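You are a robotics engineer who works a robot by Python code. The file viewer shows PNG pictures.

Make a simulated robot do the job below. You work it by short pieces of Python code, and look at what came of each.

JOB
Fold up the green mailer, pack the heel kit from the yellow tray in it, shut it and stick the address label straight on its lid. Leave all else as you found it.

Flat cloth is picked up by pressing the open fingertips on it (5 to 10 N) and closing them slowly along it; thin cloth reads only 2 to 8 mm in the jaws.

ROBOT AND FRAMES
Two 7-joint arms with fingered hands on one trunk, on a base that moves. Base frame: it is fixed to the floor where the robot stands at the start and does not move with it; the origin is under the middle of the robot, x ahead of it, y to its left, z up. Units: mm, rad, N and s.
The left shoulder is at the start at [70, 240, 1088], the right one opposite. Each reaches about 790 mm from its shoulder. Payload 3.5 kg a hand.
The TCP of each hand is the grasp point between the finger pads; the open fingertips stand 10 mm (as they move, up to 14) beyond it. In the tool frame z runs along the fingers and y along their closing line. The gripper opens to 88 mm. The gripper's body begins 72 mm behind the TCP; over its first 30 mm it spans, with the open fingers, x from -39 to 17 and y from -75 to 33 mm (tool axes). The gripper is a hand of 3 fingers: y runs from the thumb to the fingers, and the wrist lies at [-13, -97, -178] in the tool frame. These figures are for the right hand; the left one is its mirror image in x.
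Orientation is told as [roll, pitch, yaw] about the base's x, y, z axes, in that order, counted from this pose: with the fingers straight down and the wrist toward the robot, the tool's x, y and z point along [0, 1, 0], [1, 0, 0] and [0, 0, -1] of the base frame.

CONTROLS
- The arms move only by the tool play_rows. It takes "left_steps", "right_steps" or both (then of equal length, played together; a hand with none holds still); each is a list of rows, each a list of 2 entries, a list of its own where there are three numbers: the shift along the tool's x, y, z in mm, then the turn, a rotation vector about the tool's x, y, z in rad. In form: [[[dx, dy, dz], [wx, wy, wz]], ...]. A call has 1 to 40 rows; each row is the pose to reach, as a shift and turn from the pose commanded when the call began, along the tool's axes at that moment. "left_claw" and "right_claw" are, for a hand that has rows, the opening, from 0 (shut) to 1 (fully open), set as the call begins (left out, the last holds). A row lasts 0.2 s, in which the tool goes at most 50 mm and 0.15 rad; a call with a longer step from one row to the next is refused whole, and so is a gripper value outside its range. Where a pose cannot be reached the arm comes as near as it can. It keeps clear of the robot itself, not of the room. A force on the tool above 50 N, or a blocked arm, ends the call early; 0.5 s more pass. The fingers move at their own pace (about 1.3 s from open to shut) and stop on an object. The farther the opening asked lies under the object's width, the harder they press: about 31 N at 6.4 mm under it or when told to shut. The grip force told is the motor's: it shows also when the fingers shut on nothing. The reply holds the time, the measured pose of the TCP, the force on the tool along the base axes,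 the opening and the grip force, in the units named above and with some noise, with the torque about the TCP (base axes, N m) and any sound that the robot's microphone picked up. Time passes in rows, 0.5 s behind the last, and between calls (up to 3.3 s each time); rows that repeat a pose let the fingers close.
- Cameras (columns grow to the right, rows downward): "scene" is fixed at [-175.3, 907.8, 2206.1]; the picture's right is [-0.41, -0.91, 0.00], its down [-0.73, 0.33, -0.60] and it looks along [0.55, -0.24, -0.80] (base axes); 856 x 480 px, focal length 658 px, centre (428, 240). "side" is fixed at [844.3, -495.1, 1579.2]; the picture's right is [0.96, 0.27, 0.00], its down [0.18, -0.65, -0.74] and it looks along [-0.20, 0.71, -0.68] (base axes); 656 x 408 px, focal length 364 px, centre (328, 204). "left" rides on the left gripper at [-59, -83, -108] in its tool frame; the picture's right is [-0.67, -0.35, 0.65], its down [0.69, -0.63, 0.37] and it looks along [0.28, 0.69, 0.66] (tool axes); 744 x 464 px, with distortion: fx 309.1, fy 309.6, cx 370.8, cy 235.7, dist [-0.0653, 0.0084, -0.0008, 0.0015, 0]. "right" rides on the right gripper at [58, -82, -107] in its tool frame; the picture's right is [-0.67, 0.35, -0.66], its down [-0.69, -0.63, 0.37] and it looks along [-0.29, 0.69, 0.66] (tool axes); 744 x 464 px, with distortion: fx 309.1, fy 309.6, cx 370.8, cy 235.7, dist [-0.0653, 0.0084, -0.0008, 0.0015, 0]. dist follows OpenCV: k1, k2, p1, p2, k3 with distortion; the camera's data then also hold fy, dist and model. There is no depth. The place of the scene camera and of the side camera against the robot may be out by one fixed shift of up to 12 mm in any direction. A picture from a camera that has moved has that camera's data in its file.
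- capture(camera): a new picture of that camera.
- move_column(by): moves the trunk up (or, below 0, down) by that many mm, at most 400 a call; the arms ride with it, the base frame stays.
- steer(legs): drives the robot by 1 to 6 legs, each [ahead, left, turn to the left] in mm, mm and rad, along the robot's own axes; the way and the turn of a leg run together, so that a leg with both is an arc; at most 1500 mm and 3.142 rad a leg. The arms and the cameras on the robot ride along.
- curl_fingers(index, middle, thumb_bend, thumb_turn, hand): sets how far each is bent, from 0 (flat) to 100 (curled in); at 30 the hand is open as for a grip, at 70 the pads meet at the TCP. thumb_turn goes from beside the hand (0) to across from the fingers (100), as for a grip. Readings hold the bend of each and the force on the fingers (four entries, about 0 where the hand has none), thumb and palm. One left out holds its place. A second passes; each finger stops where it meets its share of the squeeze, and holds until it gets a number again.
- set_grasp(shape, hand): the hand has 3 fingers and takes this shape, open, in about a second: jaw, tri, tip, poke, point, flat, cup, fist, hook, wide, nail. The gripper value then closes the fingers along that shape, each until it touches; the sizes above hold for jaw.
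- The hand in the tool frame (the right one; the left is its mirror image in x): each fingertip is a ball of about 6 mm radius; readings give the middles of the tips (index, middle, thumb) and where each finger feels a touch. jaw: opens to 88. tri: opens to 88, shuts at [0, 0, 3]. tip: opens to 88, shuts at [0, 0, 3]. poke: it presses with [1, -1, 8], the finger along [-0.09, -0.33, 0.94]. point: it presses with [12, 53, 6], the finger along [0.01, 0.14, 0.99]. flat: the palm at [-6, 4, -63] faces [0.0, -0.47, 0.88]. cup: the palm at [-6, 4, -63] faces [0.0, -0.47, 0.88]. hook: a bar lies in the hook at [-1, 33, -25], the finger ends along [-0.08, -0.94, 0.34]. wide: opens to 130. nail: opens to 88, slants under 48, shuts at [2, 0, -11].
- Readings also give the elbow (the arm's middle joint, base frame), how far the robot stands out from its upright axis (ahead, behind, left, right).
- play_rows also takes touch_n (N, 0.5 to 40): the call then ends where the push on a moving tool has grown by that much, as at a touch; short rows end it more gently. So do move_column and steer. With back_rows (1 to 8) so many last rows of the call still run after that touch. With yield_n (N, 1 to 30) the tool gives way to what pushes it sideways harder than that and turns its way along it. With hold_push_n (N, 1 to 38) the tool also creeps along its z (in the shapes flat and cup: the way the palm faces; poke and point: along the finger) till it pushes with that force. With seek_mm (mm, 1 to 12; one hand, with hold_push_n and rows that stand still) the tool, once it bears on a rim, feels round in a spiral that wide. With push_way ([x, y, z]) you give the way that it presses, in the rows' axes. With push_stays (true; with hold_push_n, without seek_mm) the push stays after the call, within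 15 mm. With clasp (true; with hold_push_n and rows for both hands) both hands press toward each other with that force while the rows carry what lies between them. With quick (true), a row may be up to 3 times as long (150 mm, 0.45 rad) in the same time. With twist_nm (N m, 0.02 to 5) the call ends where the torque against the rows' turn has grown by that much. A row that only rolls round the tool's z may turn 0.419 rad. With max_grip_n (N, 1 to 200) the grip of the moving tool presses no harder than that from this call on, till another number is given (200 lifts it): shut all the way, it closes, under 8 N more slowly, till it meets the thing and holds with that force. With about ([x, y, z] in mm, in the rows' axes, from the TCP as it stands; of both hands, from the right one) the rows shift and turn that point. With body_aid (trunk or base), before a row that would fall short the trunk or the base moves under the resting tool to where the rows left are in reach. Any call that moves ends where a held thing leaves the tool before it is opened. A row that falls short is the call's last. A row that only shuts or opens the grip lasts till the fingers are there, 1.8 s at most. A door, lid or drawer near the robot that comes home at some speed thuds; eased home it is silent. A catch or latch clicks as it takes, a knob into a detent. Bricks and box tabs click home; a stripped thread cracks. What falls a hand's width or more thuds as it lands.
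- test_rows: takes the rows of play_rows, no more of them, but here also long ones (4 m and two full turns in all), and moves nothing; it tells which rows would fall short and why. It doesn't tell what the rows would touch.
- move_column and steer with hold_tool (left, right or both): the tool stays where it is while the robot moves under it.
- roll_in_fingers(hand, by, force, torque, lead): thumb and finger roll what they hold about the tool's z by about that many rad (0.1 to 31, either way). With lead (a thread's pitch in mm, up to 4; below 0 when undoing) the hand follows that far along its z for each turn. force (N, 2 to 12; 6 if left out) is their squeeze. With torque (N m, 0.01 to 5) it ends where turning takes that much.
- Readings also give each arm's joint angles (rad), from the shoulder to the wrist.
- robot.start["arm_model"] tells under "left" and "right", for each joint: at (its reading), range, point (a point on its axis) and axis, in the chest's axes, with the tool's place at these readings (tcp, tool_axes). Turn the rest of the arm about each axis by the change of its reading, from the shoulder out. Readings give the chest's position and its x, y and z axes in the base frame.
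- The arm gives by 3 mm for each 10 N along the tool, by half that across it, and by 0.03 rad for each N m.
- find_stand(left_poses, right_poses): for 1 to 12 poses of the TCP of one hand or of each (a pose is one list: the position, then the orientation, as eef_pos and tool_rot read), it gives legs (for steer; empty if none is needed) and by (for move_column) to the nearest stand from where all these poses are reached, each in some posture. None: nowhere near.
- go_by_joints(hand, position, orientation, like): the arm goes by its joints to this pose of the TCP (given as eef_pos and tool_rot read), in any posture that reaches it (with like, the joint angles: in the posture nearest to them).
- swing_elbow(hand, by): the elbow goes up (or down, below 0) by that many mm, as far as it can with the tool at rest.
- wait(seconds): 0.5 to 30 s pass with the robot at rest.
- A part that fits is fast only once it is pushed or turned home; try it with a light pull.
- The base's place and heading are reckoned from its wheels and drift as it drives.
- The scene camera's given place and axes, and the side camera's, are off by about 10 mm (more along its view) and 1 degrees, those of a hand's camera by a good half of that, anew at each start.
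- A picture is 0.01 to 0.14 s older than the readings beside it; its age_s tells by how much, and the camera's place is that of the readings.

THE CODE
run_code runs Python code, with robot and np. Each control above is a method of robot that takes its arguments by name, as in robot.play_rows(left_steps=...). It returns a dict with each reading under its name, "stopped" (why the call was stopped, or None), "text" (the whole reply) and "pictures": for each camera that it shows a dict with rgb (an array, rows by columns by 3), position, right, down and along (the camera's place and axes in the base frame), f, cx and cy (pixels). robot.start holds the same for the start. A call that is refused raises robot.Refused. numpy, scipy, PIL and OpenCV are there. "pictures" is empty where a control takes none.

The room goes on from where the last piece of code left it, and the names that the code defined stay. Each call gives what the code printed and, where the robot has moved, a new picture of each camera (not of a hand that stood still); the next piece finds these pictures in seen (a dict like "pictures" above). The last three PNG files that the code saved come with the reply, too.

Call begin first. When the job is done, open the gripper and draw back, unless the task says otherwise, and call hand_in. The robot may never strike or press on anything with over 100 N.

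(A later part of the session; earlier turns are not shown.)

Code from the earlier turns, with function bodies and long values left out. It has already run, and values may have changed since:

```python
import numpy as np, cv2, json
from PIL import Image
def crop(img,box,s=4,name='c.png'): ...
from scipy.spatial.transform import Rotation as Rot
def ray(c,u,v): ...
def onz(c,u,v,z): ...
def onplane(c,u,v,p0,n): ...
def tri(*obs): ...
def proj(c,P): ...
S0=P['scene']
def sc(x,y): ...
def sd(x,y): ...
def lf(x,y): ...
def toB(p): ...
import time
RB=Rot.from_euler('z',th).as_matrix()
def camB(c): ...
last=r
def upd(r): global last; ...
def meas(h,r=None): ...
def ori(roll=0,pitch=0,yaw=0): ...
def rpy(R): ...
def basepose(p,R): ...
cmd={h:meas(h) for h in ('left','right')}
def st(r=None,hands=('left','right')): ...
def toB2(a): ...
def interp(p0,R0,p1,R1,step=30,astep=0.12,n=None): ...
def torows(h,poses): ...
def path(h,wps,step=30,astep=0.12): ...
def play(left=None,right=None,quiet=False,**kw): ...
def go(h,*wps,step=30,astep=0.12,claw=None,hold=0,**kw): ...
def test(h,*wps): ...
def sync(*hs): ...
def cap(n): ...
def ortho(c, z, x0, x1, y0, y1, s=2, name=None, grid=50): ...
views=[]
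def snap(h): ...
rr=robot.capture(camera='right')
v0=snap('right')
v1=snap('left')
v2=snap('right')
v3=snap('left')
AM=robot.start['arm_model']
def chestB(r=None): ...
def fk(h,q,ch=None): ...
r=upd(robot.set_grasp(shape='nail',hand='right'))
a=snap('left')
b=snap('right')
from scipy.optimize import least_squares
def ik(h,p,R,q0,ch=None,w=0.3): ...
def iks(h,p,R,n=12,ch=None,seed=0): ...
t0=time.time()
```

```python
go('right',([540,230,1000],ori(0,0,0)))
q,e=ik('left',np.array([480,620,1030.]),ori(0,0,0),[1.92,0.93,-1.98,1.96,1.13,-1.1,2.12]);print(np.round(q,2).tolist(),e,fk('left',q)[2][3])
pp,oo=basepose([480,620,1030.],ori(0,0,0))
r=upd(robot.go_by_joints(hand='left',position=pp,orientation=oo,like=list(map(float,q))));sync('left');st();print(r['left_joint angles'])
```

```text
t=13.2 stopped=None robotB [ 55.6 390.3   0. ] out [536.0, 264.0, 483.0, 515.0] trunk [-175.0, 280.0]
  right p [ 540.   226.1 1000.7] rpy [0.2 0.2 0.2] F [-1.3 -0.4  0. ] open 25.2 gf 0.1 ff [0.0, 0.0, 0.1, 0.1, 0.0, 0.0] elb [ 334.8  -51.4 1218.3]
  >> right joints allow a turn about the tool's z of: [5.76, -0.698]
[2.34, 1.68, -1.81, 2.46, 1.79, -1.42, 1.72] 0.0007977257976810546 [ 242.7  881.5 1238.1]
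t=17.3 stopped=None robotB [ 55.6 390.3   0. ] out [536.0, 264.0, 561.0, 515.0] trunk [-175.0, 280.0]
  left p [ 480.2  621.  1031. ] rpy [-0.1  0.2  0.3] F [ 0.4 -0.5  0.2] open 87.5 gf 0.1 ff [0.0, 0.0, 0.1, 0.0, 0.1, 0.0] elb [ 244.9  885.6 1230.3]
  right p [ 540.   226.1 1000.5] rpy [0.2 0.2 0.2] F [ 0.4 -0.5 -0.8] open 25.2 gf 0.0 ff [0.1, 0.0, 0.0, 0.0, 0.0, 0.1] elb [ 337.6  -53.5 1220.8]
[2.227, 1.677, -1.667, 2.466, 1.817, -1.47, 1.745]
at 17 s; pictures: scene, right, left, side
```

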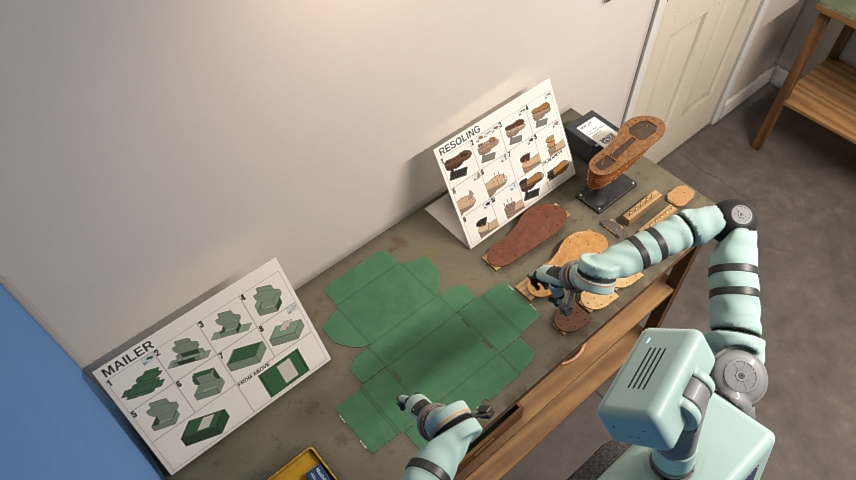

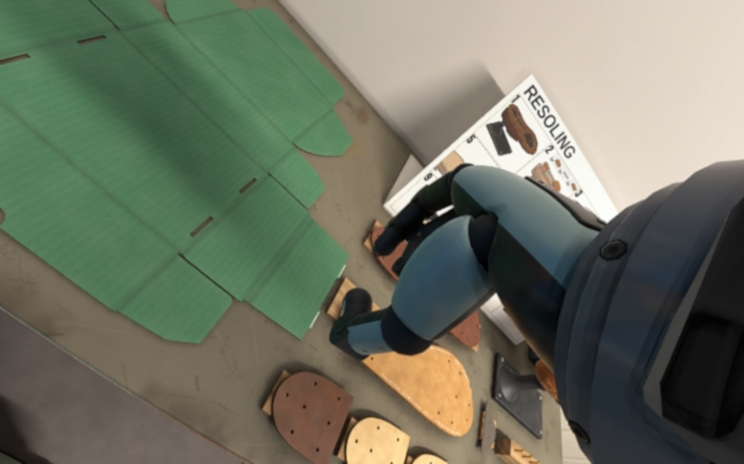

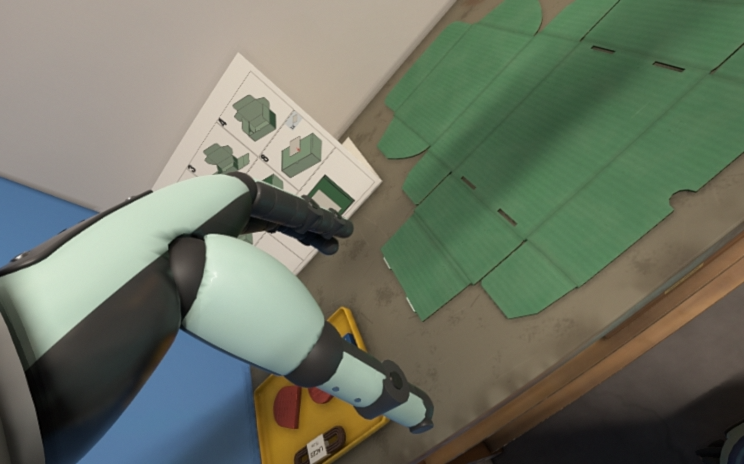

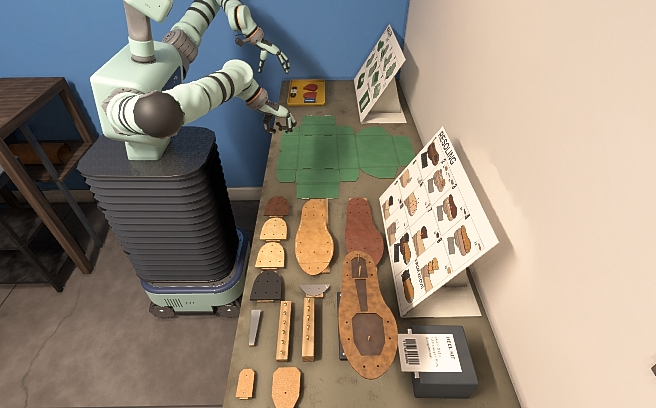

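```python
r=upd(robot.set_grasp(shape='poke',hand='right'));print(r['right_fingertips'],r['right_bend'])
sync()
go('right',([600,400,900],ori()),([600,400,835],ori()),hold=2)
play(left=path('left',[([560,640,900],ori(0,0,-25))])+[([560,640,900],ori(0,0,-25))]*2)
def touch(h,d,n=2,step=2,**kw):
    sync(h);p,R=cmd[h];d=np.array(d,float)
    return play(**{h:interp(p,R,p+d,R,step)},touch_n=n,**kw)
r=touch('right',[0,0,-40],2)
def tips(h,r=None):
    r=r or last;p,R=meas(h,r);return p+np.array(r[h+'_fingertips'])@R.T
print(tips('right'));print(r['text'])
a=snap('left');b=snap('right')
```

```text
[[1.6, -2.9, 1.5], [-7.1, -2.7, -35.1], [12.8, 4.0, -29.9]] [72.0, 90.0, 100.0, 87.0]
t=21.4 stopped=None robotB [ 55.6 390.3   0. ] out [579.0, 264.0, 562.0, 330.0] trunk [-175.0, 280.0]
  right p [600.8 400.  835.1] rpy [-0.1 -0.2  0.1] F [ 0.3  0.  -0.1] open 0.0 gf 0.1 ff [0.0, 0.1, 0.0, 0.0, 0.0, 0.0] elb [ 453.   123.9 1121.2]
  >> right joints allow a turn about the tool's z of: [1.92, -1.047]
t=24.0 stopped=None robotB [ 55.6 390.3   0. ] out [579.0, 264.0, 567.0, 330.0] trunk [-175.0, 280.0]
  left p [562.4 638.4 898.4] rpy [  0.3  -0.1 -25.2] F [-1.5  0.3 -0.1] open 87.5 gf 0.0 ff [0.0, 0.0, 0.0, 0.0, 0.1, 0.1] elb [ 292.9  879.6 1190.8]
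  >> left joints allow a turn about the tool's z of: [0.0, -1.92]
t=27.2 stopped=stopped in row 13 (right hand): the force on the tool changed by as much as was asked; the commanded pose now lies on the row's line, as far along as the tool got robotB [ 55.6 390.3   0. ] out [579.0, 264.0, 567.0, 324.0] trunk [-174.0, 280.0]
  right p [601.  400.7 811.9] rpy [-0.1 -0.2  0.1] F [ 1.3 -0.2  2.1] open 0.0 gf 0.1 ff [1.9, 0.1, 0.1, 0.1, 0.0, 0.1] elb [ 451.8  131.5 1109.5]
  >> right joints allow a turn about the tool's z of: [1.92, -1.047]
  >> stopped in row 13 (right hand): the force on the tool changed by as much as was asked; the commanded pose now lies on the row's line, as far along as the tool got
[[601.5 402.1 808.8]
 [597.8 393.  851.4]
 [597.8 406.2 845.5]]
clock: 27.2
left_eef_pos: [361.5, 770.0, 898.1]
left_tool_rot: [0.006, -0.001, -0.157]
left_force: [0.5, 0.6, 0.5]
left_ft_torque: [0.0, 0.0, 0.0]
left_opening: 87.5
left_grip_force: 0.1
left_shape: jaw
left_bend: [30.0, 30.0, 30.0, 97.0]
left_finger forces: [0.0, 0.1, 0.1, 0.0, 0.0, 0.0]
left_fingertips: [[-5.0, 49.3, 2.1], [9.3, 49.6, 2.4], [-1.0, -50.0, 1.2]]
left_joint angles: [1.868, 1.548, -1.843, 2.15, 1.375, -0.735, 0.979]
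left_elbow: [34.5, 924.7, 1189.3]
right_eef_pos: [465.2, 552.6, 811.9]
right_tool_rot: [-0.001, -0.003, 0.284]
right_force: [1.3, 0.2, 2.1]
right_ft_torque: [0.02, 0.01, 0.03]
right_opening: 0.0
right_grip_force: 0.1
right_shape: poke
right_bend: [71.0, 93.0, 100.0, 100.0]
right_finger forces: [1.9, 0.1, 0.1, 0.1, 0.0, 0.1]
right_fingertips: [[1.4, 0.5, 3.1], [-7.8, -3.1, -39.5], [5.5, -3.1, -33.6]]
right_touch: [[4.1, 3.4, 9.2], -, -]
right_joint angles: [1.77, 0.553, -1.705, 1.7, -2.681, 1.415, -1.756]
right_elbow: [397.1, 252.4, 1109.5]
right joints allow a turn about the tool's z of: [1.92, -1.047]
trunk travel left (down, up): [-174.0, 280.0]
robot x, y, heading: [-55.6, 390.3, 0.283]
stands out: [579.0, 264.0, 567.0, 324.0]
chest position: [-19.2, 402.1, 1093.2]
chest axes: [[0.9385, 0.2747, -0.2093], [-0.2811, 0.9597, -0.0012], [0.2006, 0.0599, 0.9778]]
stopped in row 13 (right hand): the force on the tool changed by as much as was asked; the commanded pose now lies on the row's line, as far along as the tool got
at 27 s; pictures: scene, right, left, side
```

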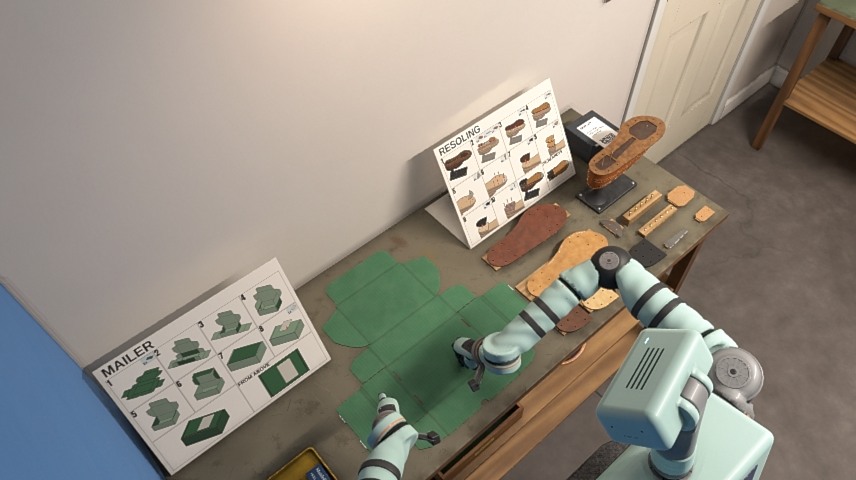

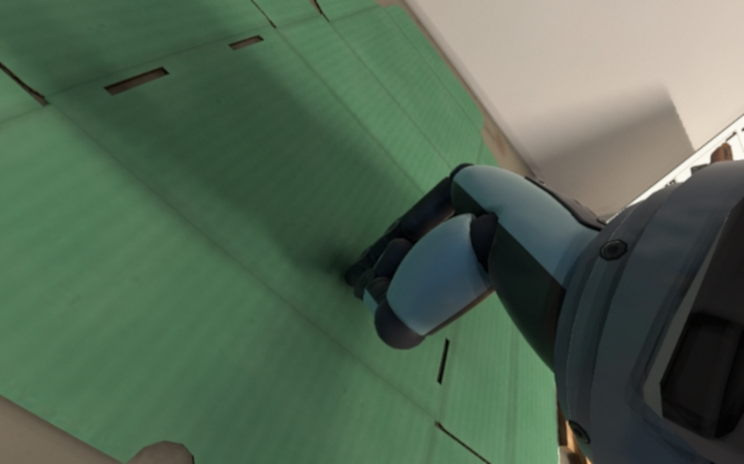

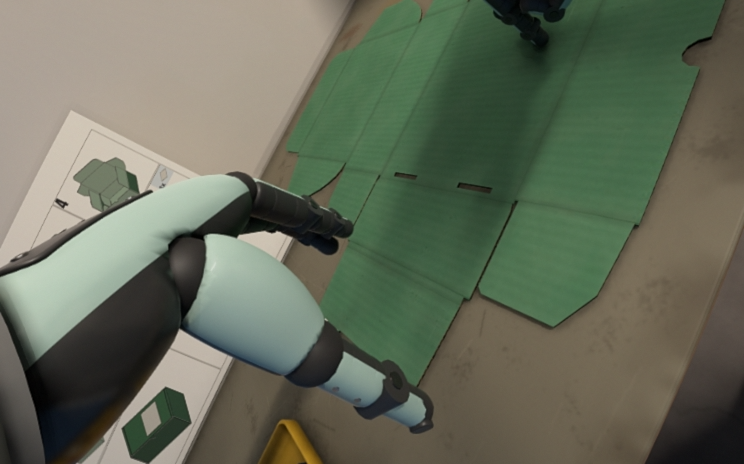

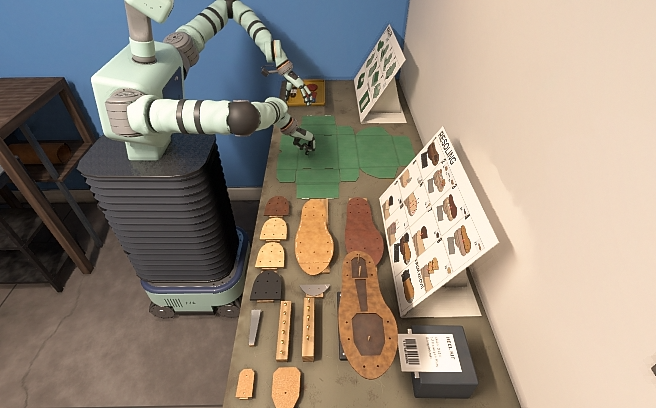

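```python
def settle(h,n=2,**kw): return play(**{h:[cmd[h]]*n},quiet=True,**kw)
go('right',([600,400,830],None),([482,400,830],None),hold=1,quiet=True)
r=touch('right',[0,0,-30],2,step=1.5);print(r['right_touch'], tips('right')[0])
go('right',([500,400,900],None),quiet=True)
go('left',([520,680,980],ori(0,0,0)),quiet=True,hold=2); snap('left')
np.set_printoptions(precision=2,suppress=True,linewidth=160)
for o in iks('right',[600,380,830],ori(0,0,0),20): print(o)
np.set_printoptions(precision=1,suppress=True,linewidth=160)
for p,o in [([540,340,900],(0,0,0)),([600,330,900],(0,20,30)),([560,380,920],(15,10,-15)),([620,330,950],(-15,25,10)),([560,230,980],(0,0,0))]:
    go('right',(p,ori(*o)),hold=3); snap('right')
for p,o in [([540,520,900],(0,0,0)),([600,540,900],(0,20,-30)),([560,480,920],(-15,10,15)),([620,530,950],(15,25,-10)),([560,650,950],(0,0,0))]:
    go('left',(p,ori(*o)),hold=3); snap('left')
print(len(views))
```

```text
t=32.5 stopped=stopped in row 16 (right hand): the force on the tool changed by as much as was asked; the commanded pose now lies on the row's line, as far along as the tool got robotB [ 55.6 390.3   0. ] out [569.0, 264.0, 566.0, 304.0] trunk [-176.0, 279.0]
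  right p [482.6 400.9 809.6] rpy [-0.1 -0.2  0.1] F [ 0.9 -0.6  0.8] open 0.0 gf 0.0 ff [1.1, 0.0, 0.0, 0.1, 0.1, 0.0] elb [ 450.   165.6 1156.8]
  >> right joints allow a turn about the tool's z of: [5.236, -3.491]
  >> stopped in row 16 (right hand): the force on the tool changed by as much as was asked; the commanded pose now lies on the row's line, as far along as the tool got
[[4.1, 1.0, 8.7], None, None] [481.8 402.6 807.6]
(np.float64(0.7625221031907916), array([ 1.26,  0.52, -1.05,  1.75,  1.16, -1.91,  1.94]), array([421.76,  93.39, 977.68]))
(np.float64(0.7226584154667685), array([ 1.03,  0.32, -0.74,  1.74,  0.98, -2.1 ,  1.74]), array([383.84, 126.6 , 905.86]))
(np.float64(0.6449597332042583), array([ 1.97,  0.59, -1.92,  1.75,  1.31, -1.21,  2.23]), array([ 448.76,  135.01, 1167.94]))
(np.float64(0.5533071005679631), array([ 2.04,  0.55, -2.01,  1.75,  1.31, -1.13,  2.26]), array([ 445.63,  148.84, 1185.38]))
(np.float64(0.523754180735967), array([ 0.89,  0.12, -0.53,  1.73,  0.78, -2.16,  1.51]), array([348.67, 169.73, 867.51]))
(np.float64(0.41204731793316407), array([ 2.15,  0.49, -2.15,  1.75, -2.35,  0.98, -1.36]), array([ 438.07,  174.08, 1210.28]))
(np.float64(0.29576773650024313), array([ 1.89,  0.61, -1.83,  1.76, -2.57,  1.3 , -1.67]), array([ 450.68,  122.61, 1148.99]))
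(np.float64(0.24511598579635763), array([ 2.27,  0.39, -2.32,  1.74,  1.31, -0.8 ,  2.37]), array([ 424.16,  210.42, 1235.24]))
(np.float64(0.1702408694933908), array([ 1.74,  0.63, -1.65,  1.76, -2.69,  1.45, -1.82]), array([ 450.93,  104.78, 1112.23]))
(np.float64(0.11385928828377523), array([ 0.74, -0.29, -0.18,  1.72,  0.27, -2.02,  0.99]), array([285.04, 268.55, 848.8 ]))
(np.float64(0.0453726720486744), array([ 0.73, -0.36, -0.12,  1.72,  2.02,  1.98,  2.74]), array([276.  , 284.98, 852.15]))
(np.float64(0.003291621367564279), array([ 0.72, -0.4 , -0.09,  1.72,  2.  ,  1.95,  2.71]), array([270.71, 294.94, 855.03]))
(np.float64(2.2370549856987054e-11), array([ 1.56,  0.63, -1.43,  1.76, -2.86,  1.63, -2.03]), array([ 445.67,   91.51, 1064.25]))
(np.float64(6.106226635438361e-16), array([ 0.72, -0.4 , -0.09,  1.72,  0.12, -1.95,  0.84]), array([270.29, 295.71, 855.27]))
(np.float64(4.440892098500626e-16), array([ 1.56,  0.63, -1.43,  1.76, -2.86,  1.63, -2.03]), array([ 445.67,   91.51, 1064.25]))
t=36.5 stopped=None robotB [ 55.6 390.3   0. ] out [527.0, 264.0, 583.0, 384.0] trunk [-176.0, 279.0]
  right p [537.1 339.1 899.7] rpy [ 0.   0.  -0.3] F [-0.5 -0.1 -0.1] open 0.0 gf 0.0 ff [0.0, 0.0, 0.0, 0.0, 0.0, 0.0] elb [ 418.9   74.6 1216.3]
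  >> right joints allow a turn about the tool's z of: [5.411, -1.047]
t=38.6 stopped=None robotB [ 55.6 390.3   0. ] out [600.0, 264.0, 583.0, 392.0] trunk [-176.0, 279.0]
  right p [598.5 329.  899.7] rpy [ 0.2 19.9 29.8] F [-0.7  0.8 -0.3] open 0.0 gf 0.0 ff [0.0, 0.0, 0.1, 0.1, 0.0, 0.0] elb [ 430.9   70.1 1193.4]
  >> right joints allow a turn about the tool's z of: [2.094, 0.0]
t=40.8 stopped=None robotB [ 55.6 390.3   0. ] out [545.0, 264.0, 583.0, 380.0] trunk [-176.0, 279.0]
  right p [558.7 377.7 920.1] rpy [ 14.9   9.8 -15.2] F [0.5 0.8 0.1] open 0.0 gf 0.1 ff [0.0, 0.0, 0.0, 0.0, 0.0, 0.0] elb [ 426.4   79.2 1211.9]
  >> right joints allow a turn about the tool's z of: [4.887, -1.047]
t=43.0 stopped=None robotB [ 55.6 390.3   0. ] out [624.0, 264.0, 583.0, 325.0] trunk [-176.0, 279.0]
  right p [618.2 329.3 949.8] rpy [-15.2  25.    9.9] F [-0.7  0.9 -0.7] open 0.0 gf 0.0 ff [0.0, 0.1, 0.1, 0.1, 0.0, 0.0] elb [ 429.7  137.1 1232.1]
  >> right joints allow a turn about the tool's z of: [1.222, -0.175]
t=44.7 stopped=None robotB [ 55.6 390.3   0. ] out [536.0, 264.0, 583.0, 495.0] trunk [-176.0, 279.0]
  right p [558.9 229.  979.6] rpy [ 0.1 -0.1 -0.2] F [-0.8 -0.3  0.9] open 0.0 gf 0.0 ff [0.1, 0.1, 0.0, 0.1, 0.0, 0.1] elb [ 341.5  -27.9 1252.1]
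  >> right joints allow a turn about the tool's z of: [5.411, -0.698]
t=47.2 stopped=None robotB [ 55.6 390.3   0. ] out [548.0, 264.0, 470.0, 496.0] trunk [-176.0, 279.0]
  left p [541.9 520.7 898.1] rpy [ 0.3 -0.3 -0.3] F [-0.7  0.3 -1.4] open 87.5 gf 0.1 ff [0.0, 0.0, 0.0, 0.0, 0.0, 0.0] elb [ 388.9  787.9 1200. ]
  >> left joints allow a turn about the tool's z of: [0.873, -1.571]
t=49.3 stopped=None robotB [ 55.6 390.3   0. ] out [613.0, 264.0, 460.0, 497.0] trunk [-176.0, 279.0]
  left p [599.7 538.3 898. ] rpy [  0.2  19.8 -30. ] F [-0.1 -1.1 -0.2] open 87.5 gf 0.1 ff [0.1, 0.1, 0.0, 0.0, 0.1, 0.0] elb [ 401.2  777.8 1184.7]
  >> left joints allow a turn about the tool's z of: [1.396, -2.094]
t=51.6 stopped=None robotB [ 55.6 390.3   0. ] out [567.0, 264.0, 446.0, 497.0] trunk [-170.0, 284.0]
  left p [561.9 479.  918.3] rpy [-14.6   9.7  14.6] F [ 0.  -0.2  0.3] open 87.5 gf 0.2 ff [0.0, 0.1, 0.0, 0.1, 0.0, 0.0] elb [ 394.9  764.3 1221.8]
  >> left joints allow a turn about the tool's z of: [0.873, -1.396]
t=53.7 stopped=None robotB [ 55.6 390.3   0. ] out [638.0, 264.0, 393.0, 498.0] trunk [-170.0, 284.0]
  left p [621.5 528.8 948.6] rpy [ 15.3  25.2 -10.3] F [-0.7 -0.5  0. ] open 87.5 gf 0.0 ff [0.1, 0.1, 0.0, 0.0, 0.0, 0.0] elb [ 418.5  710.1 1221.8]
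  >> left joints allow a turn about the tool's z of: [1.396, -1.396]
t=55.8 stopped=None robotB [ 55.6 390.3   0. ] out [567.0, 264.0, 559.0, 497.0] trunk [-170.0, 284.0]
  left p [559.9 649.1 950.9] rpy [ 0.3 -0.2 -0.2] F [-0.5 -0.7  1.1] open 87.5 gf 0.1 ff [0.1, 0.0, 0.0, 0.1, 0.0, 0.0] elb [ 284.3  876.2 1205.7]
  >> left joints allow a turn about the tool's z of: [1.92, -1.571]
19
at 56 s; pictures: scene, right, left, side
```

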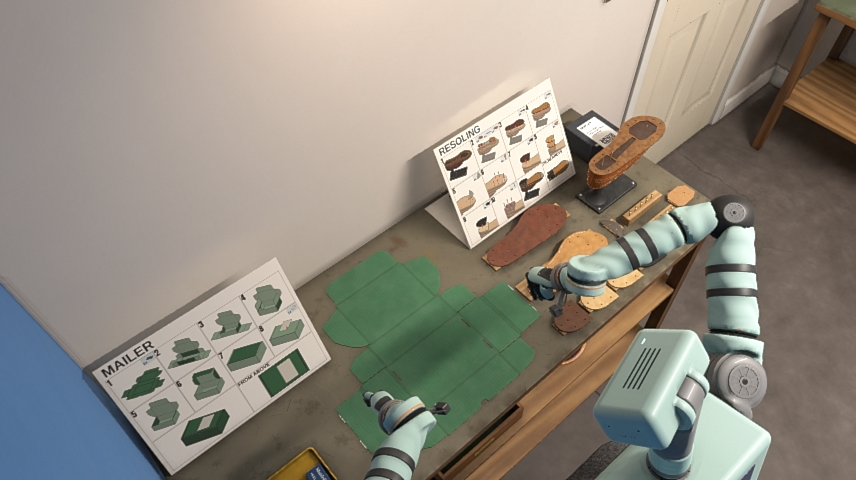

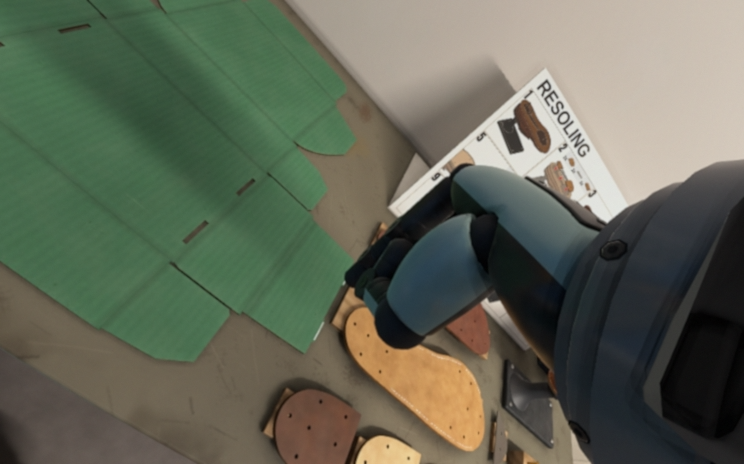

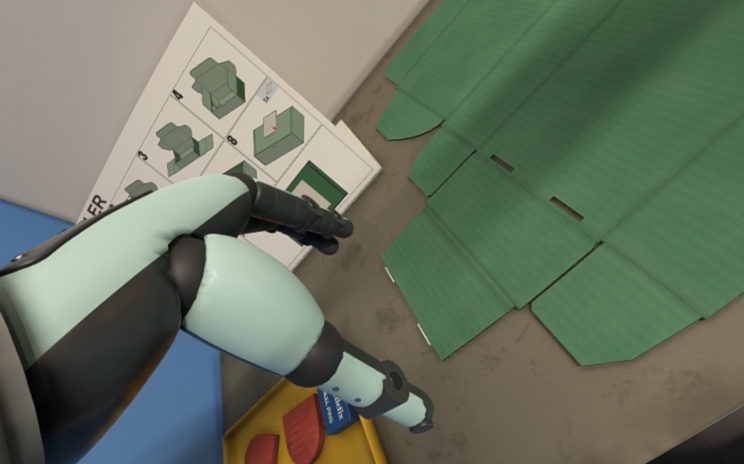

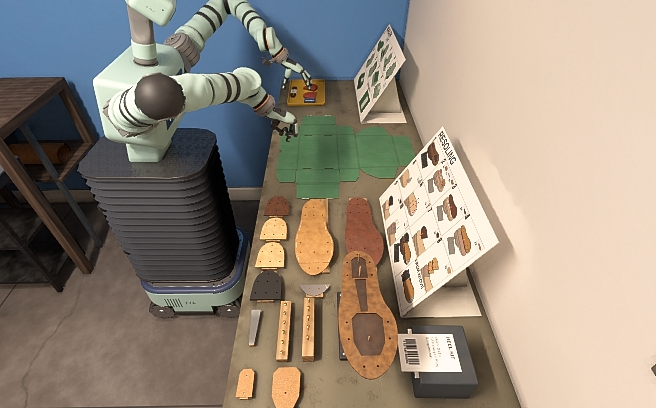

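```python
ZT=800.8;ZB=802.7
CAL={'left':np.zeros(6),'right':np.zeros(6),'scene':np.zeros(6),'side':np.zeros(6)}
def corr(c,x=None):
    x=CAL[c['hand']] if x is None else x
    A=np.array([c['right'],c['down'],c['along']]).T
    u,_,vt=np.linalg.svd(A);A=u@vt
    d=dict(c);d['position']=c['position']+A@x[:3]
    A2=A@Rot.from_rotvec(x[3:]).as_matrix();d['right'],d['down'],d['along']=A2.T
    return d
# features in v0 ortho (px at s=2; x1=1060,y1=760)
fpx=[(441,748),(444,902),(868,738),(871,892),(440,974),(885,965),(434,679),(876,667),(661,1095),(444,1110),(308,983),(308,1080),(143,966),(293,972),(138,700),(302,677),(298,578),(445,537),(858,524),(321,318),(1005,662),(882,1102),(443,256),(845,248)]
F0=np.array([[1060-(v+.5)/2,760-(u+.5)/2,ZB] for u,v in fpx])
def patch(c,p,hw,s=2):
    im=ortho(c,p[2],p[0]-hw,p[0]+hw,p[1]-hw,p[1]+hw,s,grid=0).astype(np.float32)
    valid=(im.sum(2)>0).all()
    g=im[...,1]-0.5*im[...,0]
    g=cv2.GaussianBlur(g,(0,0),1.5)-cv2.GaussianBlur(g,(0,0),10)
    return g,valid
def matchall(ref,vs,F,hw=16,sw=14,thr=.75):
    obs=[]
    for j,p in enumerate(F):
        T,ok=patch(ref,F0[j],hw)
        if not ok: continue
        for i,c in enumerate(vs):
            I,ok=patch(corr(c),p,hw+sw)
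            if not ok: continue
            m=cv2.matchTemplate(I,T,cv2.TM_CCOEFF_NORMED);_,mx,_,(u,v)=cv2.minMaxLoc(m)
            if mx<thr or u in(0,m.shape[1]-1) or v in (0,m.shape[0]-1): continue
            du=.5*(m[v,u-1]-m[v,u+1])/(m[v,u-1]-2*m[v,u]+m[v,u+1]);dv=.5*(m[v-1,u]-m[v+1,u])/(m[v-1,u]-2*m[v,u]+m[v+1,u])
            q=p+np.array([-(v+dv-2*sw)/2,-(u+du-2*sw)/2,0])
            obs.append((i,j,proj(corr(c),q)[0],mx))
    return obs
fx=[]
for n in ('scene','side'):
    c=camB(robot.start['pictures'][n]);c['hand']=n;fx.append(c)
vs=list(views);F=F0.copy()
for it in range(2):
    obs=matchall(v0,vs,F)
    def res(x):
        cal={'left':x[:6],'right':x[6:12]};Fx=np.c_[x[12:].reshape(-1,2),np.full(len(F),ZB)]
        cs=[corr(c,cal[c['hand']]) for c in vs]
        PP=[proj(c,Fx) for c in cs]
        return np.r_[np.concatenate([PP[i][j]-uv for i,j,uv,m in obs]),x[:3]/6,x[3:6]/.015,x[6:9]/6,x[9:12]/.015,(Fx-F0)[:,:2].ravel()/50]
    s=least_squares(res,np.r_[CAL['left'],CAL['right'],F[:,:2].ravel()],loss='soft_l1',x_scale=np.r_[[1,1,1,.003,.003,.003]*2,np.ones(2*len(F))])
    CAL['left'],CAL['right']=s.x[:6],s.x[6:12];F[:,:2]=s.x[12:].reshape(-1,2)
    e=np.linalg.norm(s.fun[:2*len(obs)].reshape(-1,2),axis=1)
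    print(len(obs),np.median(e),np.percentile(e,90),np.round(s.x[:12],4).tolist())
print([ (i,sum(o[0]==i for o in obs),round(float(np.median([e[k] for k,o in enumerate(obs) if o[0]==i] or [0])),1)) for i in range(len(vs))])
print(F)
```

```text
219 0.49517375086781806 1.1927639681507232 [5.5167, -0.1635, 4.0891, 0.0096, -0.0003, 0.0033, 3.3681, 4.6646, -15.075, -0.0069, 0.0017, 0.0131]
229 0.5067678487336459 1.19282912407887 [5.2261, -0.2976, 4.0501, 0.0087, 0.0003, 0.0034, 3.6143, 4.403, -15.0657, -0.0074, 0.0006, 0.0124]
[(0, 24, 0.4), (1, 14, 0.7), (2, 12, 0.7), (3, 17, 0.5), (4, 17, 0.5), (5, 17, 0.3), (6, 11, 0.7), (7, 3, 2.5), (8, 14, 0.4), (9, 11, 0.9), (10, 8, 1.0), (11, 11, 0.4), (12, 7, 1.5), (13, 8, 0.5), (14, 10, 0.3), (15, 8, 0.8), (16, 12, 0.4), (17, 11, 0.3), (18, 14, 0.8)]
[[685.4 538.9 802.7]
 [605.4 538.2 802.7]
 [685.7 318.6 802.7]
 [606.8 318.  802.7]
 [568.2 541.2 802.7]
 [569.4 311.3 802.7]
 [720.9 542.1 802.7]
 [722.4 313.7 802.7]
 [504.4 427.8 802.7]
 [498.2 539.9 802.7]
 [564.5 609.5 802.7]
 [514.2 610.  802.7]
 [574.2 695.  802.7]
 [570.1 617.1 802.7]
 [711.7 695.6 802.7]
 [722.7 610.7 802.7]
 [773.6 612.  802.7]
 [794.  535.6 802.7]
 [795.9 321.5 802.7]
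 [908.1 598.2 802.7]
 [724.2 247.2 802.7]
 [498.9 313.5 802.7]
 [938.6 533.9 802.7]
 [938.1 326.8 802.7]]
at 56 s; pictures: none, as the robot has not moved
```

```python
def mosaic(vs,z,x0,x1,y0,y1,s=2,name=None,grid=50):
    ims=[ortho(corr(c),z,x0,x1,y0,y1,s,grid=0).astype(np.float32) for c in vs]
    A=np.stack(ims);A[A.sum(3)==0]=np.nan
    im=np.nan_to_num(np.nanmedian(A,0)).astype(np.uint8).copy()
    if grid:
        for x in range(int(np.ceil(x0/grid))*grid,int(x1)+1,grid):
            v=int((x1-x)*s);cv2.putText(im,str(x),(2,v-2),0,.4,(255,255,0),1)
            for y in range(int(np.ceil(y0/grid))*grid,int(y1)+1,grid):
                cv2.drawMarker(im,(int((y1-y)*s),v),(255,255,0),cv2.MARKER_CROSS,7,1)
        for y in range(int(np.ceil(y0/grid))*grid,int(y1)+1,grid):
            cv2.putText(im,str(y),(int((y1-y)*s)+2,12),0,.4,(255,255,0),1)
    if name: Image.fromarray(im).save(name)
    return im
import warnings;warnings.simplefilter('ignore')
mosaic([views[i] for i in (0,1,2,3,5,8,9,10,11,13,14,15,16,18)],ZB,440,1060,130,760,2,'a.png')
def mark(c,P,im=None,r=4,col=(255,0,0)):
    im=np.array(c['rgb']).copy() if im is None else im
    for u,v in proj(c,P): 
        if abs(u)<5000 and abs(v)<5000: cv2.circle(im,(int(round(u)),int(round(v))),r,col,1)
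    return im
c=v0;p,R=c['tool'];T=p+np.array([[4.6,49.4,2.4],[-9.5,50.8,3.0],[0.8,-48.6,1.0]])@R.T
im=mark(corr(c),T,r=11);im=mark(c,T,im,r=2,col=(255,255,0))
c=v1;p,R=c['tool'];T=p+np.array([[-5.0,49.3,2.1],[9.3,49.6,2.4],[-1.0,-50.0,1.2]])@R.T
im2=mark(corr(c),T,r=11);im2=mark(c,T,im2,r=2,col=(255,255,0))
crop(np.hstack([im[150:464,260:480],im2[150:464,260:480]]),(0,0,440,314),3,'b.png')
```

```text
at 56 s; pictures: a.png, b.png
```

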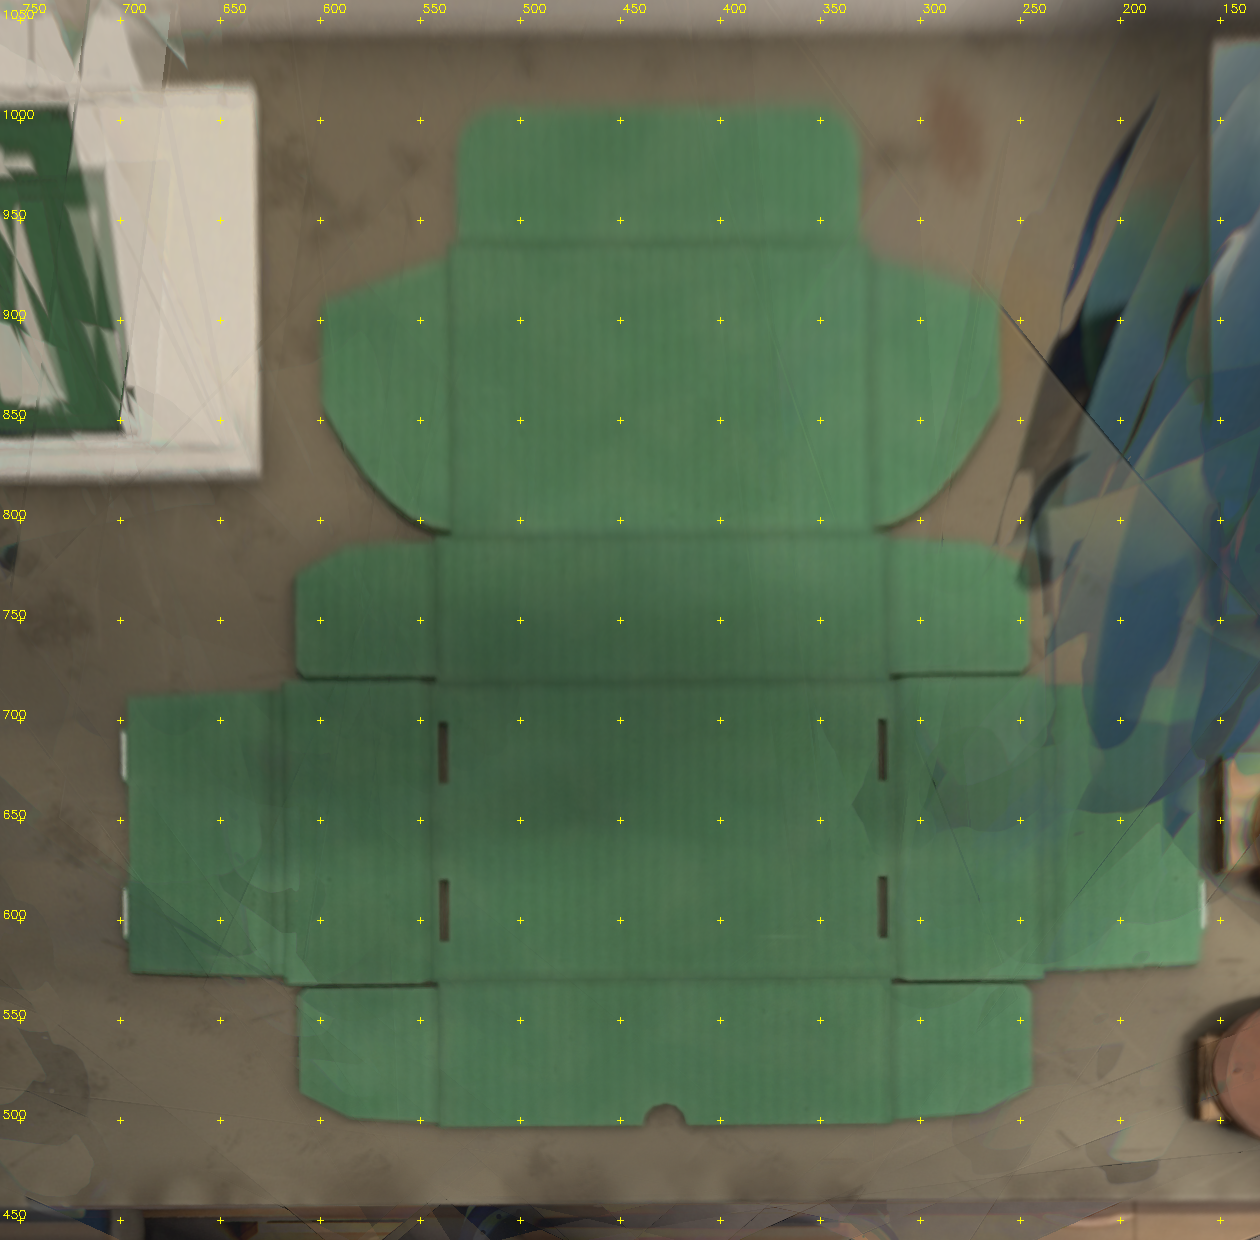

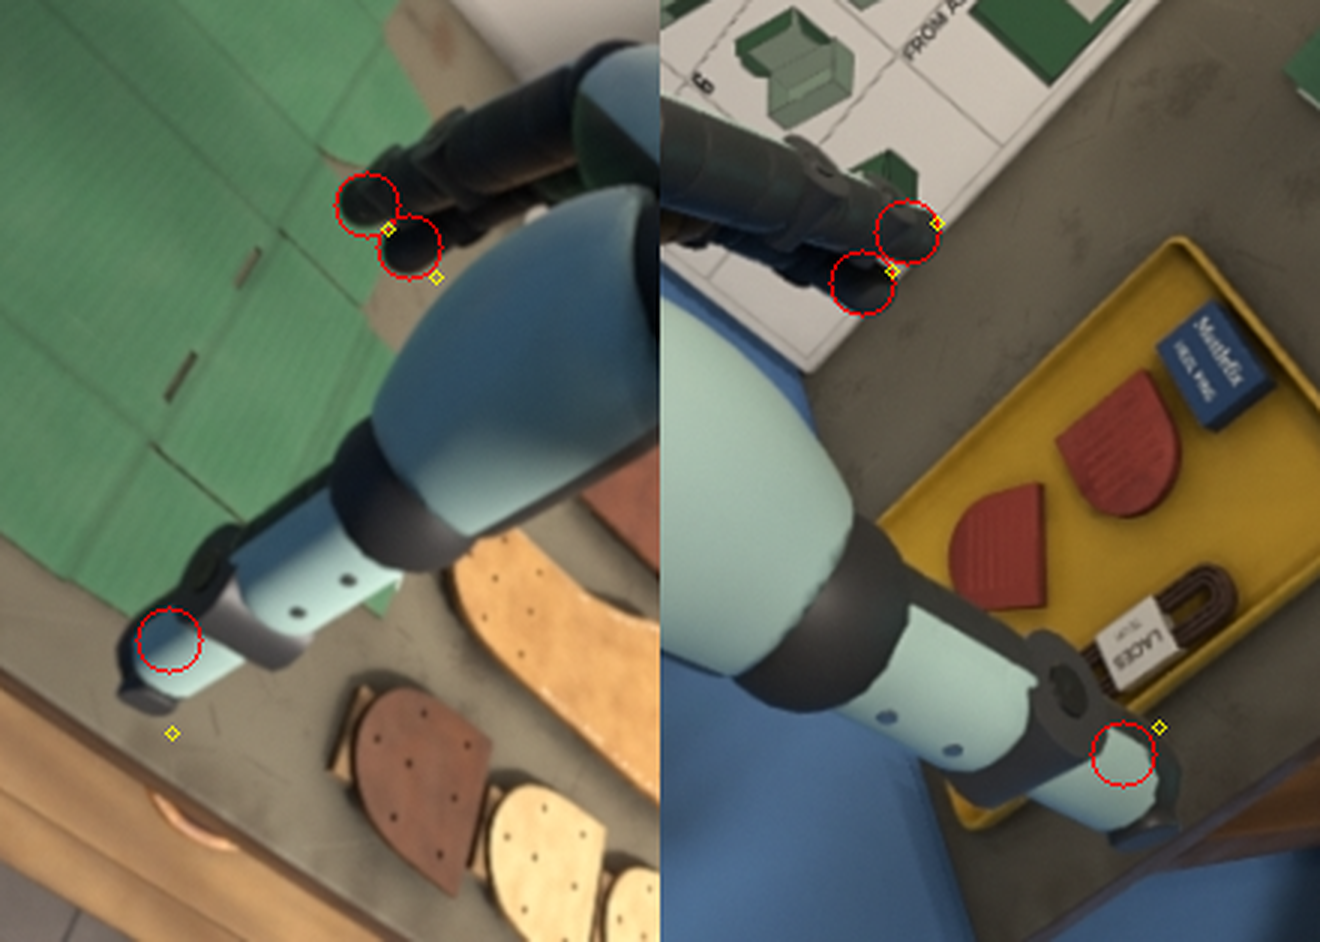

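```python
def camtool(h):
    c=corr([v for v in views if v['hand']==h][0]);p,R=c['tool']
    return R.T@(c['position']-p),R.T@np.array([c['right'],c['down'],c['along']]).T
CT={h:camtool(h) for h in ('left','right')}
def camat(h,p,R):
    c=dict([v for v in views if v['hand']==h][0]);t,A=CT[h]
    c['position']=np.array(p,float)+R@t;c['right'],c['down'],c['along']=(R@A).T;return c
def look(h,cpos,tgt,Rg,pix=None):
    pix=pix or ((530,190) if h=='left' else (214,190))
    c=camat(h,[0,0,0],Rg);_,d=ray(c,*pix);w=np.array(tgt,float)-cpos;w/=np.linalg.norm(w)
    ax=np.cross(d,w);R=Rot.from_rotvec(ax/np.linalg.norm(ax)*np.arccos(d@w)).as_matrix()@Rg
    return np.array(cpos,float)-R@CT[h][0],R
def shot(h): return corr(snap(h))
p,R=look('left',np.array([540,520,960.]),[540,330,950],ori(0,-40,-50));print(p,rpy(R))
q,e=ik('left',p,R,last['left_joint angles']);print(np.round(q,2).tolist(),e,fk('left',q)[2][3:6])
go('right',([560,330,920],ori()),hold=2)
go('left',(p,R),hold=2)
def sideview(c,h,half=110,s=3,axis='x'):
    p,R=meas(h);W=2*half*s
    uu,vv=np.meshgrid(np.arange(W),np.arange(W))
    a=(uu+.5)/s-half;b=(vv+.5)/s-half*1.75
    T=np.stack([0*a,-a,b],-1).reshape(-1,3)
    q=proj(c,p+T@R.T).reshape(W,W,2).astype(np.float32)
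    im=cv2.remap(c['rgb'],q[...,0],q[...,1],cv2.INTER_CUBIC).copy()
    im=(255*(im/255.)**.6).astype(np.uint8)
    for y in range(-100,101,20):
        for z in range(-180,21,20): cv2.drawMarker(im,(int((-y+half)*s),int((z+half*1.75)*s)),(255,255,0) if y or z else (255,0,0),cv2.MARKER_CROSS,5,1)
    return im
ims=[]
for shp,cl in [('poke',None),('nail',1.0),('nail',.45),('nail',0.0)]:
    upd(robot.set_grasp(shape=shp,hand='right'))
    if cl is not None: settle('right',6,right_claw=cl)
    else: settle('right',3)
    print(shp,cl,last['right_fingertips'],last['right_bend'],last['right_opening'])
    ims.append(sideview(shot('left'),'right'))
Image.fromarray(np.vstack([np.hstack(ims[:2]),np.hstack(ims[2:])])).save('a.png')
```

```text
[622.1 400.3 957.3] [-12.5 -52.2 -70.8]
[1.62, 0.98, -1.65, 1.52, 0.45, 0.78, 0.8] 0.0028166401236229526 [[ 414.3  782.3 1097.6]
 [ 491.1  736.3 1062.9]
 [ 606.4  600.5  985.2]]
t=57.2 stopped=None robotB [ 55.6 390.3   0. ] out [567.0, 264.0, 559.0, 399.0] trunk [-170.0, 284.0]
  right p [558.  328.  920.2] rpy [-0.  -0.1 -0.2] F [-0.4 -0.9 -0.5] open 0.0 gf 0.1 ff [0.1, 0.0, 0.1, 0.0, 0.0, 0.0] elb [ 412.3   64.1 1228.9]
  >> right joints allow a turn about the tool's z of: [5.585, -0.873]
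t=61.2 stopped=None robotB [ 55.6 390.3   0. ] out [605.0, 264.0, 470.0, 399.0] trunk [-170.0, 284.0]
  left p [621.8 399.4 954.7] rpy [-12.  -52.  -71.6] F [ 0.3  0.6 -0.8] open 87.5 gf 0.1 ff [0.0, 0.0, 0.0, 0.0, 0.1, 0.1] elb [ 406.   787.  1083.1]
  >> left joints allow a turn about the tool's z of: [6.283, -3.316]
poke None [[1.6, -0.3, 1.6], [-7.8, -3.1, -39.5], [5.5, -3.1, -33.6]] [71.0, 93.0, 100.0, 100.0] 0.0
nail 1.0 [[0.4, 48.6, 2.1], [-7.8, -3.1, -39.5], [0.3, -50.9, 1.4]] [31.0, 93.0, 30.0, 97.0] 82.6
nail 0.45 [[0.8, 25.9, -11.1], [-7.7, -2.9, -39.2], [-0.6, -26.3, -10.0]] [60.0, 93.0, 39.0, 100.0] 39.8
nail 0.0 [[3.1, 2.0, -10.4], [-7.1, -2.8, -47.4], [2.2, -5.2, -12.0]] [76.0, 99.0, 55.0, 100.0] 0.2
at 75 s; pictures: scene, right, left, side, a.png
```

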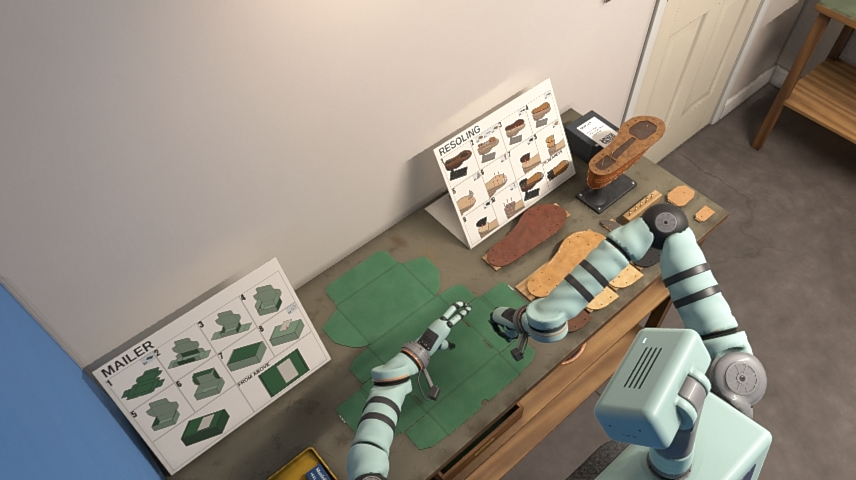

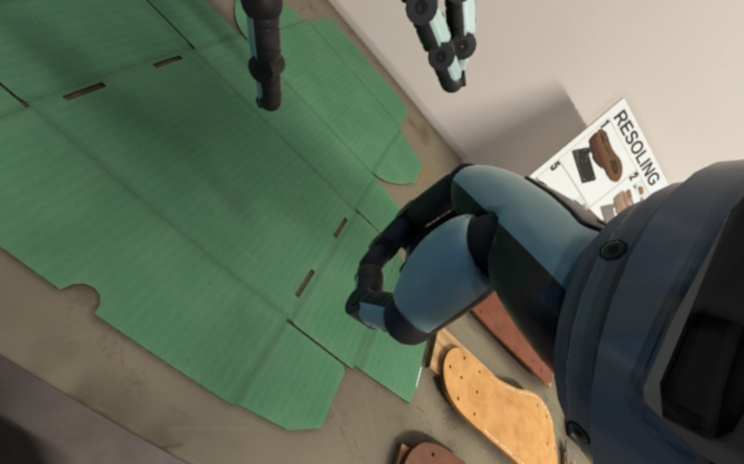

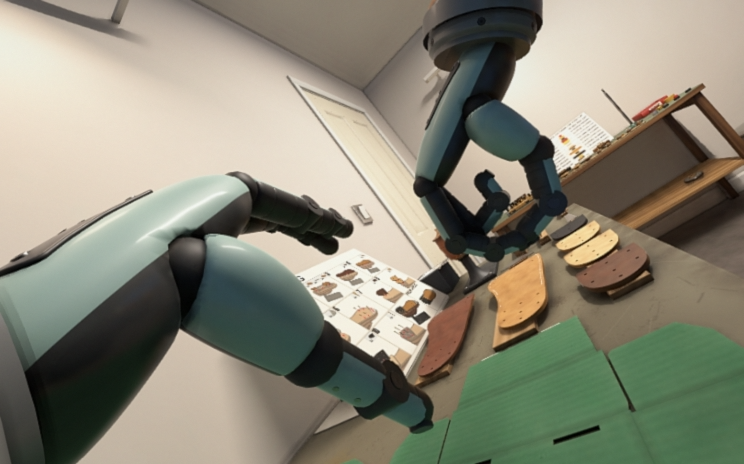

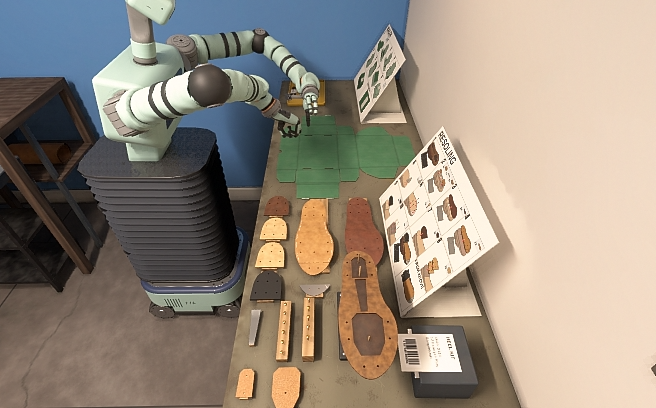

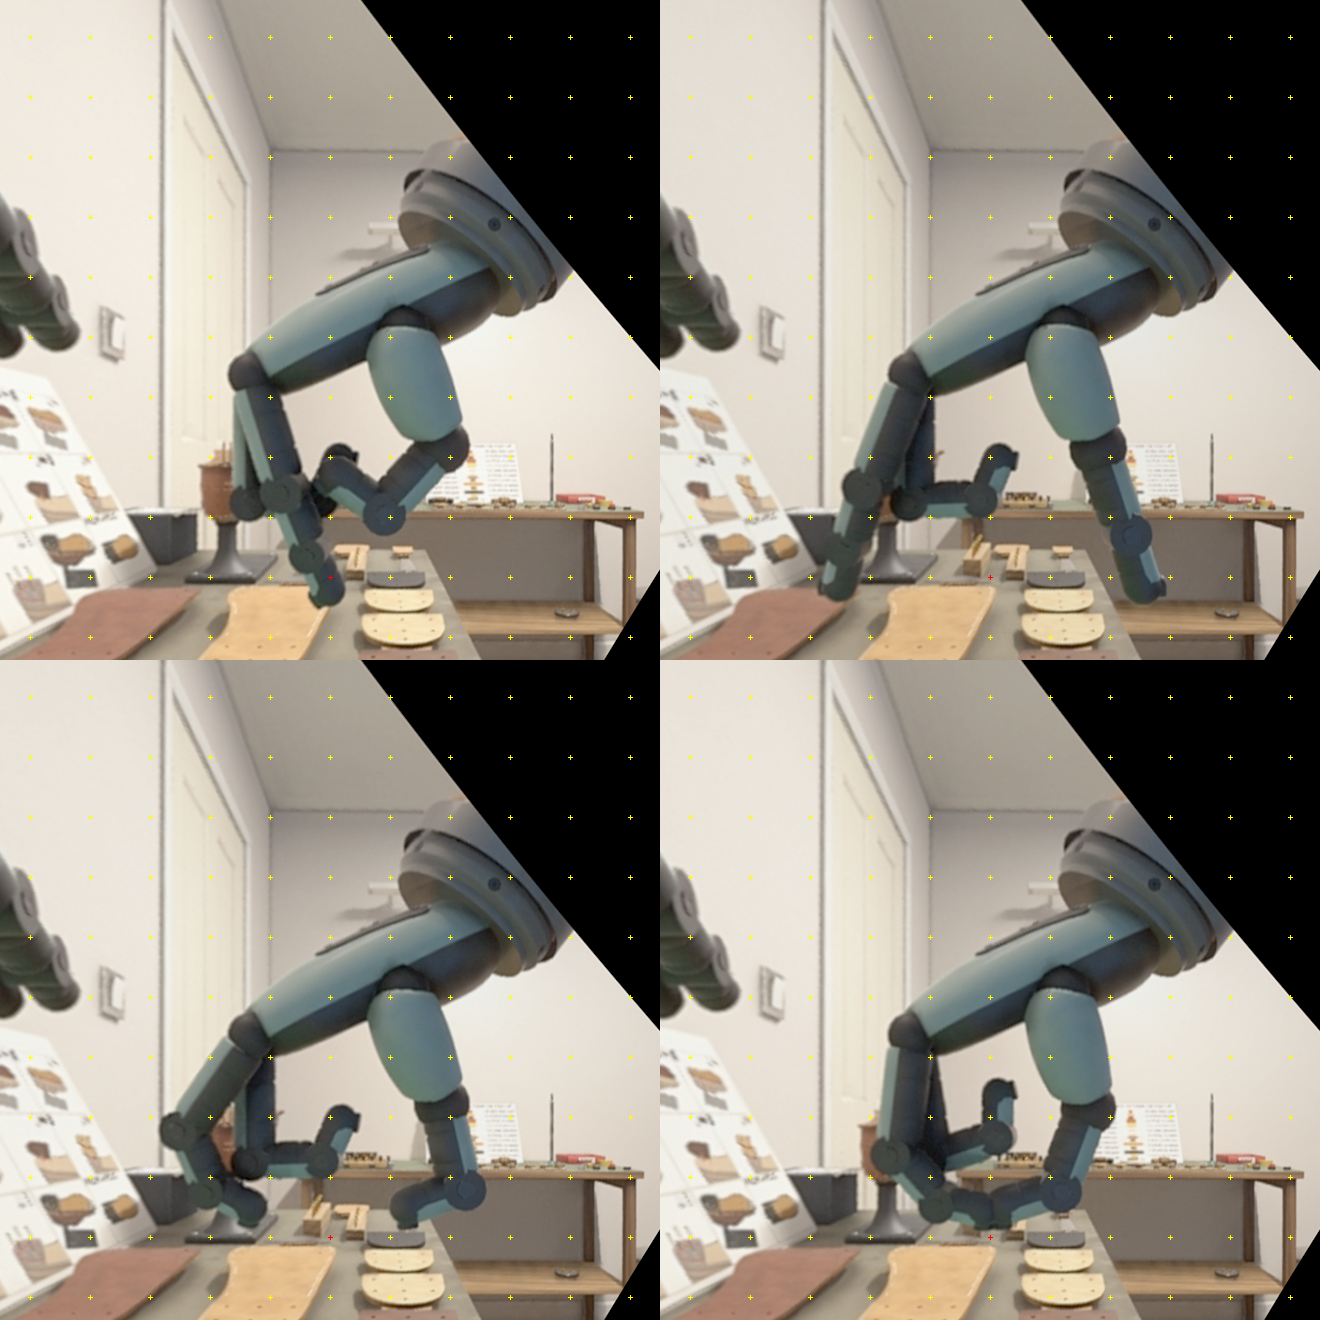

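```python
ims=[]
for shp,cl in [('point',None),('flat',None),('hook',1.0),('wide',1.0),('jaw',0.5),('jaw',0.0),('tip',0.0),('wide',0.5)]:
    upd(robot.set_grasp(shape=shp,hand='right'))
    if cl is not None: settle('right',7,right_claw=cl)
    else: settle('right',3)
    print(shp,cl,last['right_fingertips'],last['right_bend'],last['right_opening'])
    im=sideview(shot('left'),'right');cv2.putText(im,f'{shp} {cl}',(10,30),0,1,(255,0,0),2);ims.append(im)
Image.fromarray(np.vstack([np.hstack(ims[:2]),np.hstack(ims[2:4])])).save('a.png')
Image.fromarray(np.vstack([np.hstack(ims[4:6]),np.hstack(ims[6:8])])).save('b.png')
```

```text
point None [[11.8, 52.6, 0.6], [-7.7, -6.1, -48.3], [15.1, 26.0, -22.4]] [29.0, 100.0, 99.0, 87.0] 81.0
flat None [[10.1, 81.5, -21.8], [-9.6, 88.4, -16.1], [33.1, 47.6, -38.2]] [0.0, 0.0, 70.0, 0.0] 81.0
hook 1.0 [[7.2, 27.4, -12.9], [-9.1, 31.3, -9.1], [41.1, 41.8, -35.1]] [59.0, 52.0, 74.0, 14.0] 40.1
wide 1.0 [[4.7, 70.8, -12.1], [-8.5, 71.4, -11.2], [0.1, -71.0, -11.7]] [13.0, 15.0, 0.0, 100.0] 129.7
jaw 0.5 [[4.8, 28.4, 3.2], [-9.7, 27.6, 3.1], [0.5, -28.7, 2.3]] [50.0, 50.0, 50.0, 100.0] 43.3
jaw 0.0 [[5.7, -3.3, 1.4], [-8.3, -0.9, 2.4], [-1.8, 1.0, -0.8]] [72.0, 72.0, 75.0, 100.0] 0.0
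tip 0.0 [[5.7, -17.4, -6.1], [-7.9, 0.4, -43.0], [-2.8, 12.0, -5.8]] [78.0, 95.0, 85.0, 100.0] 0.2
wide 0.5 [[5.3, 37.7, 3.7], [-9.3, 38.1, 3.1], [0.2, -38.9, 1.7]] [41.0, 40.0, 41.0, 98.0] 64.4
at 105 s; pictures: scene, right, side, a.png, b.png
```

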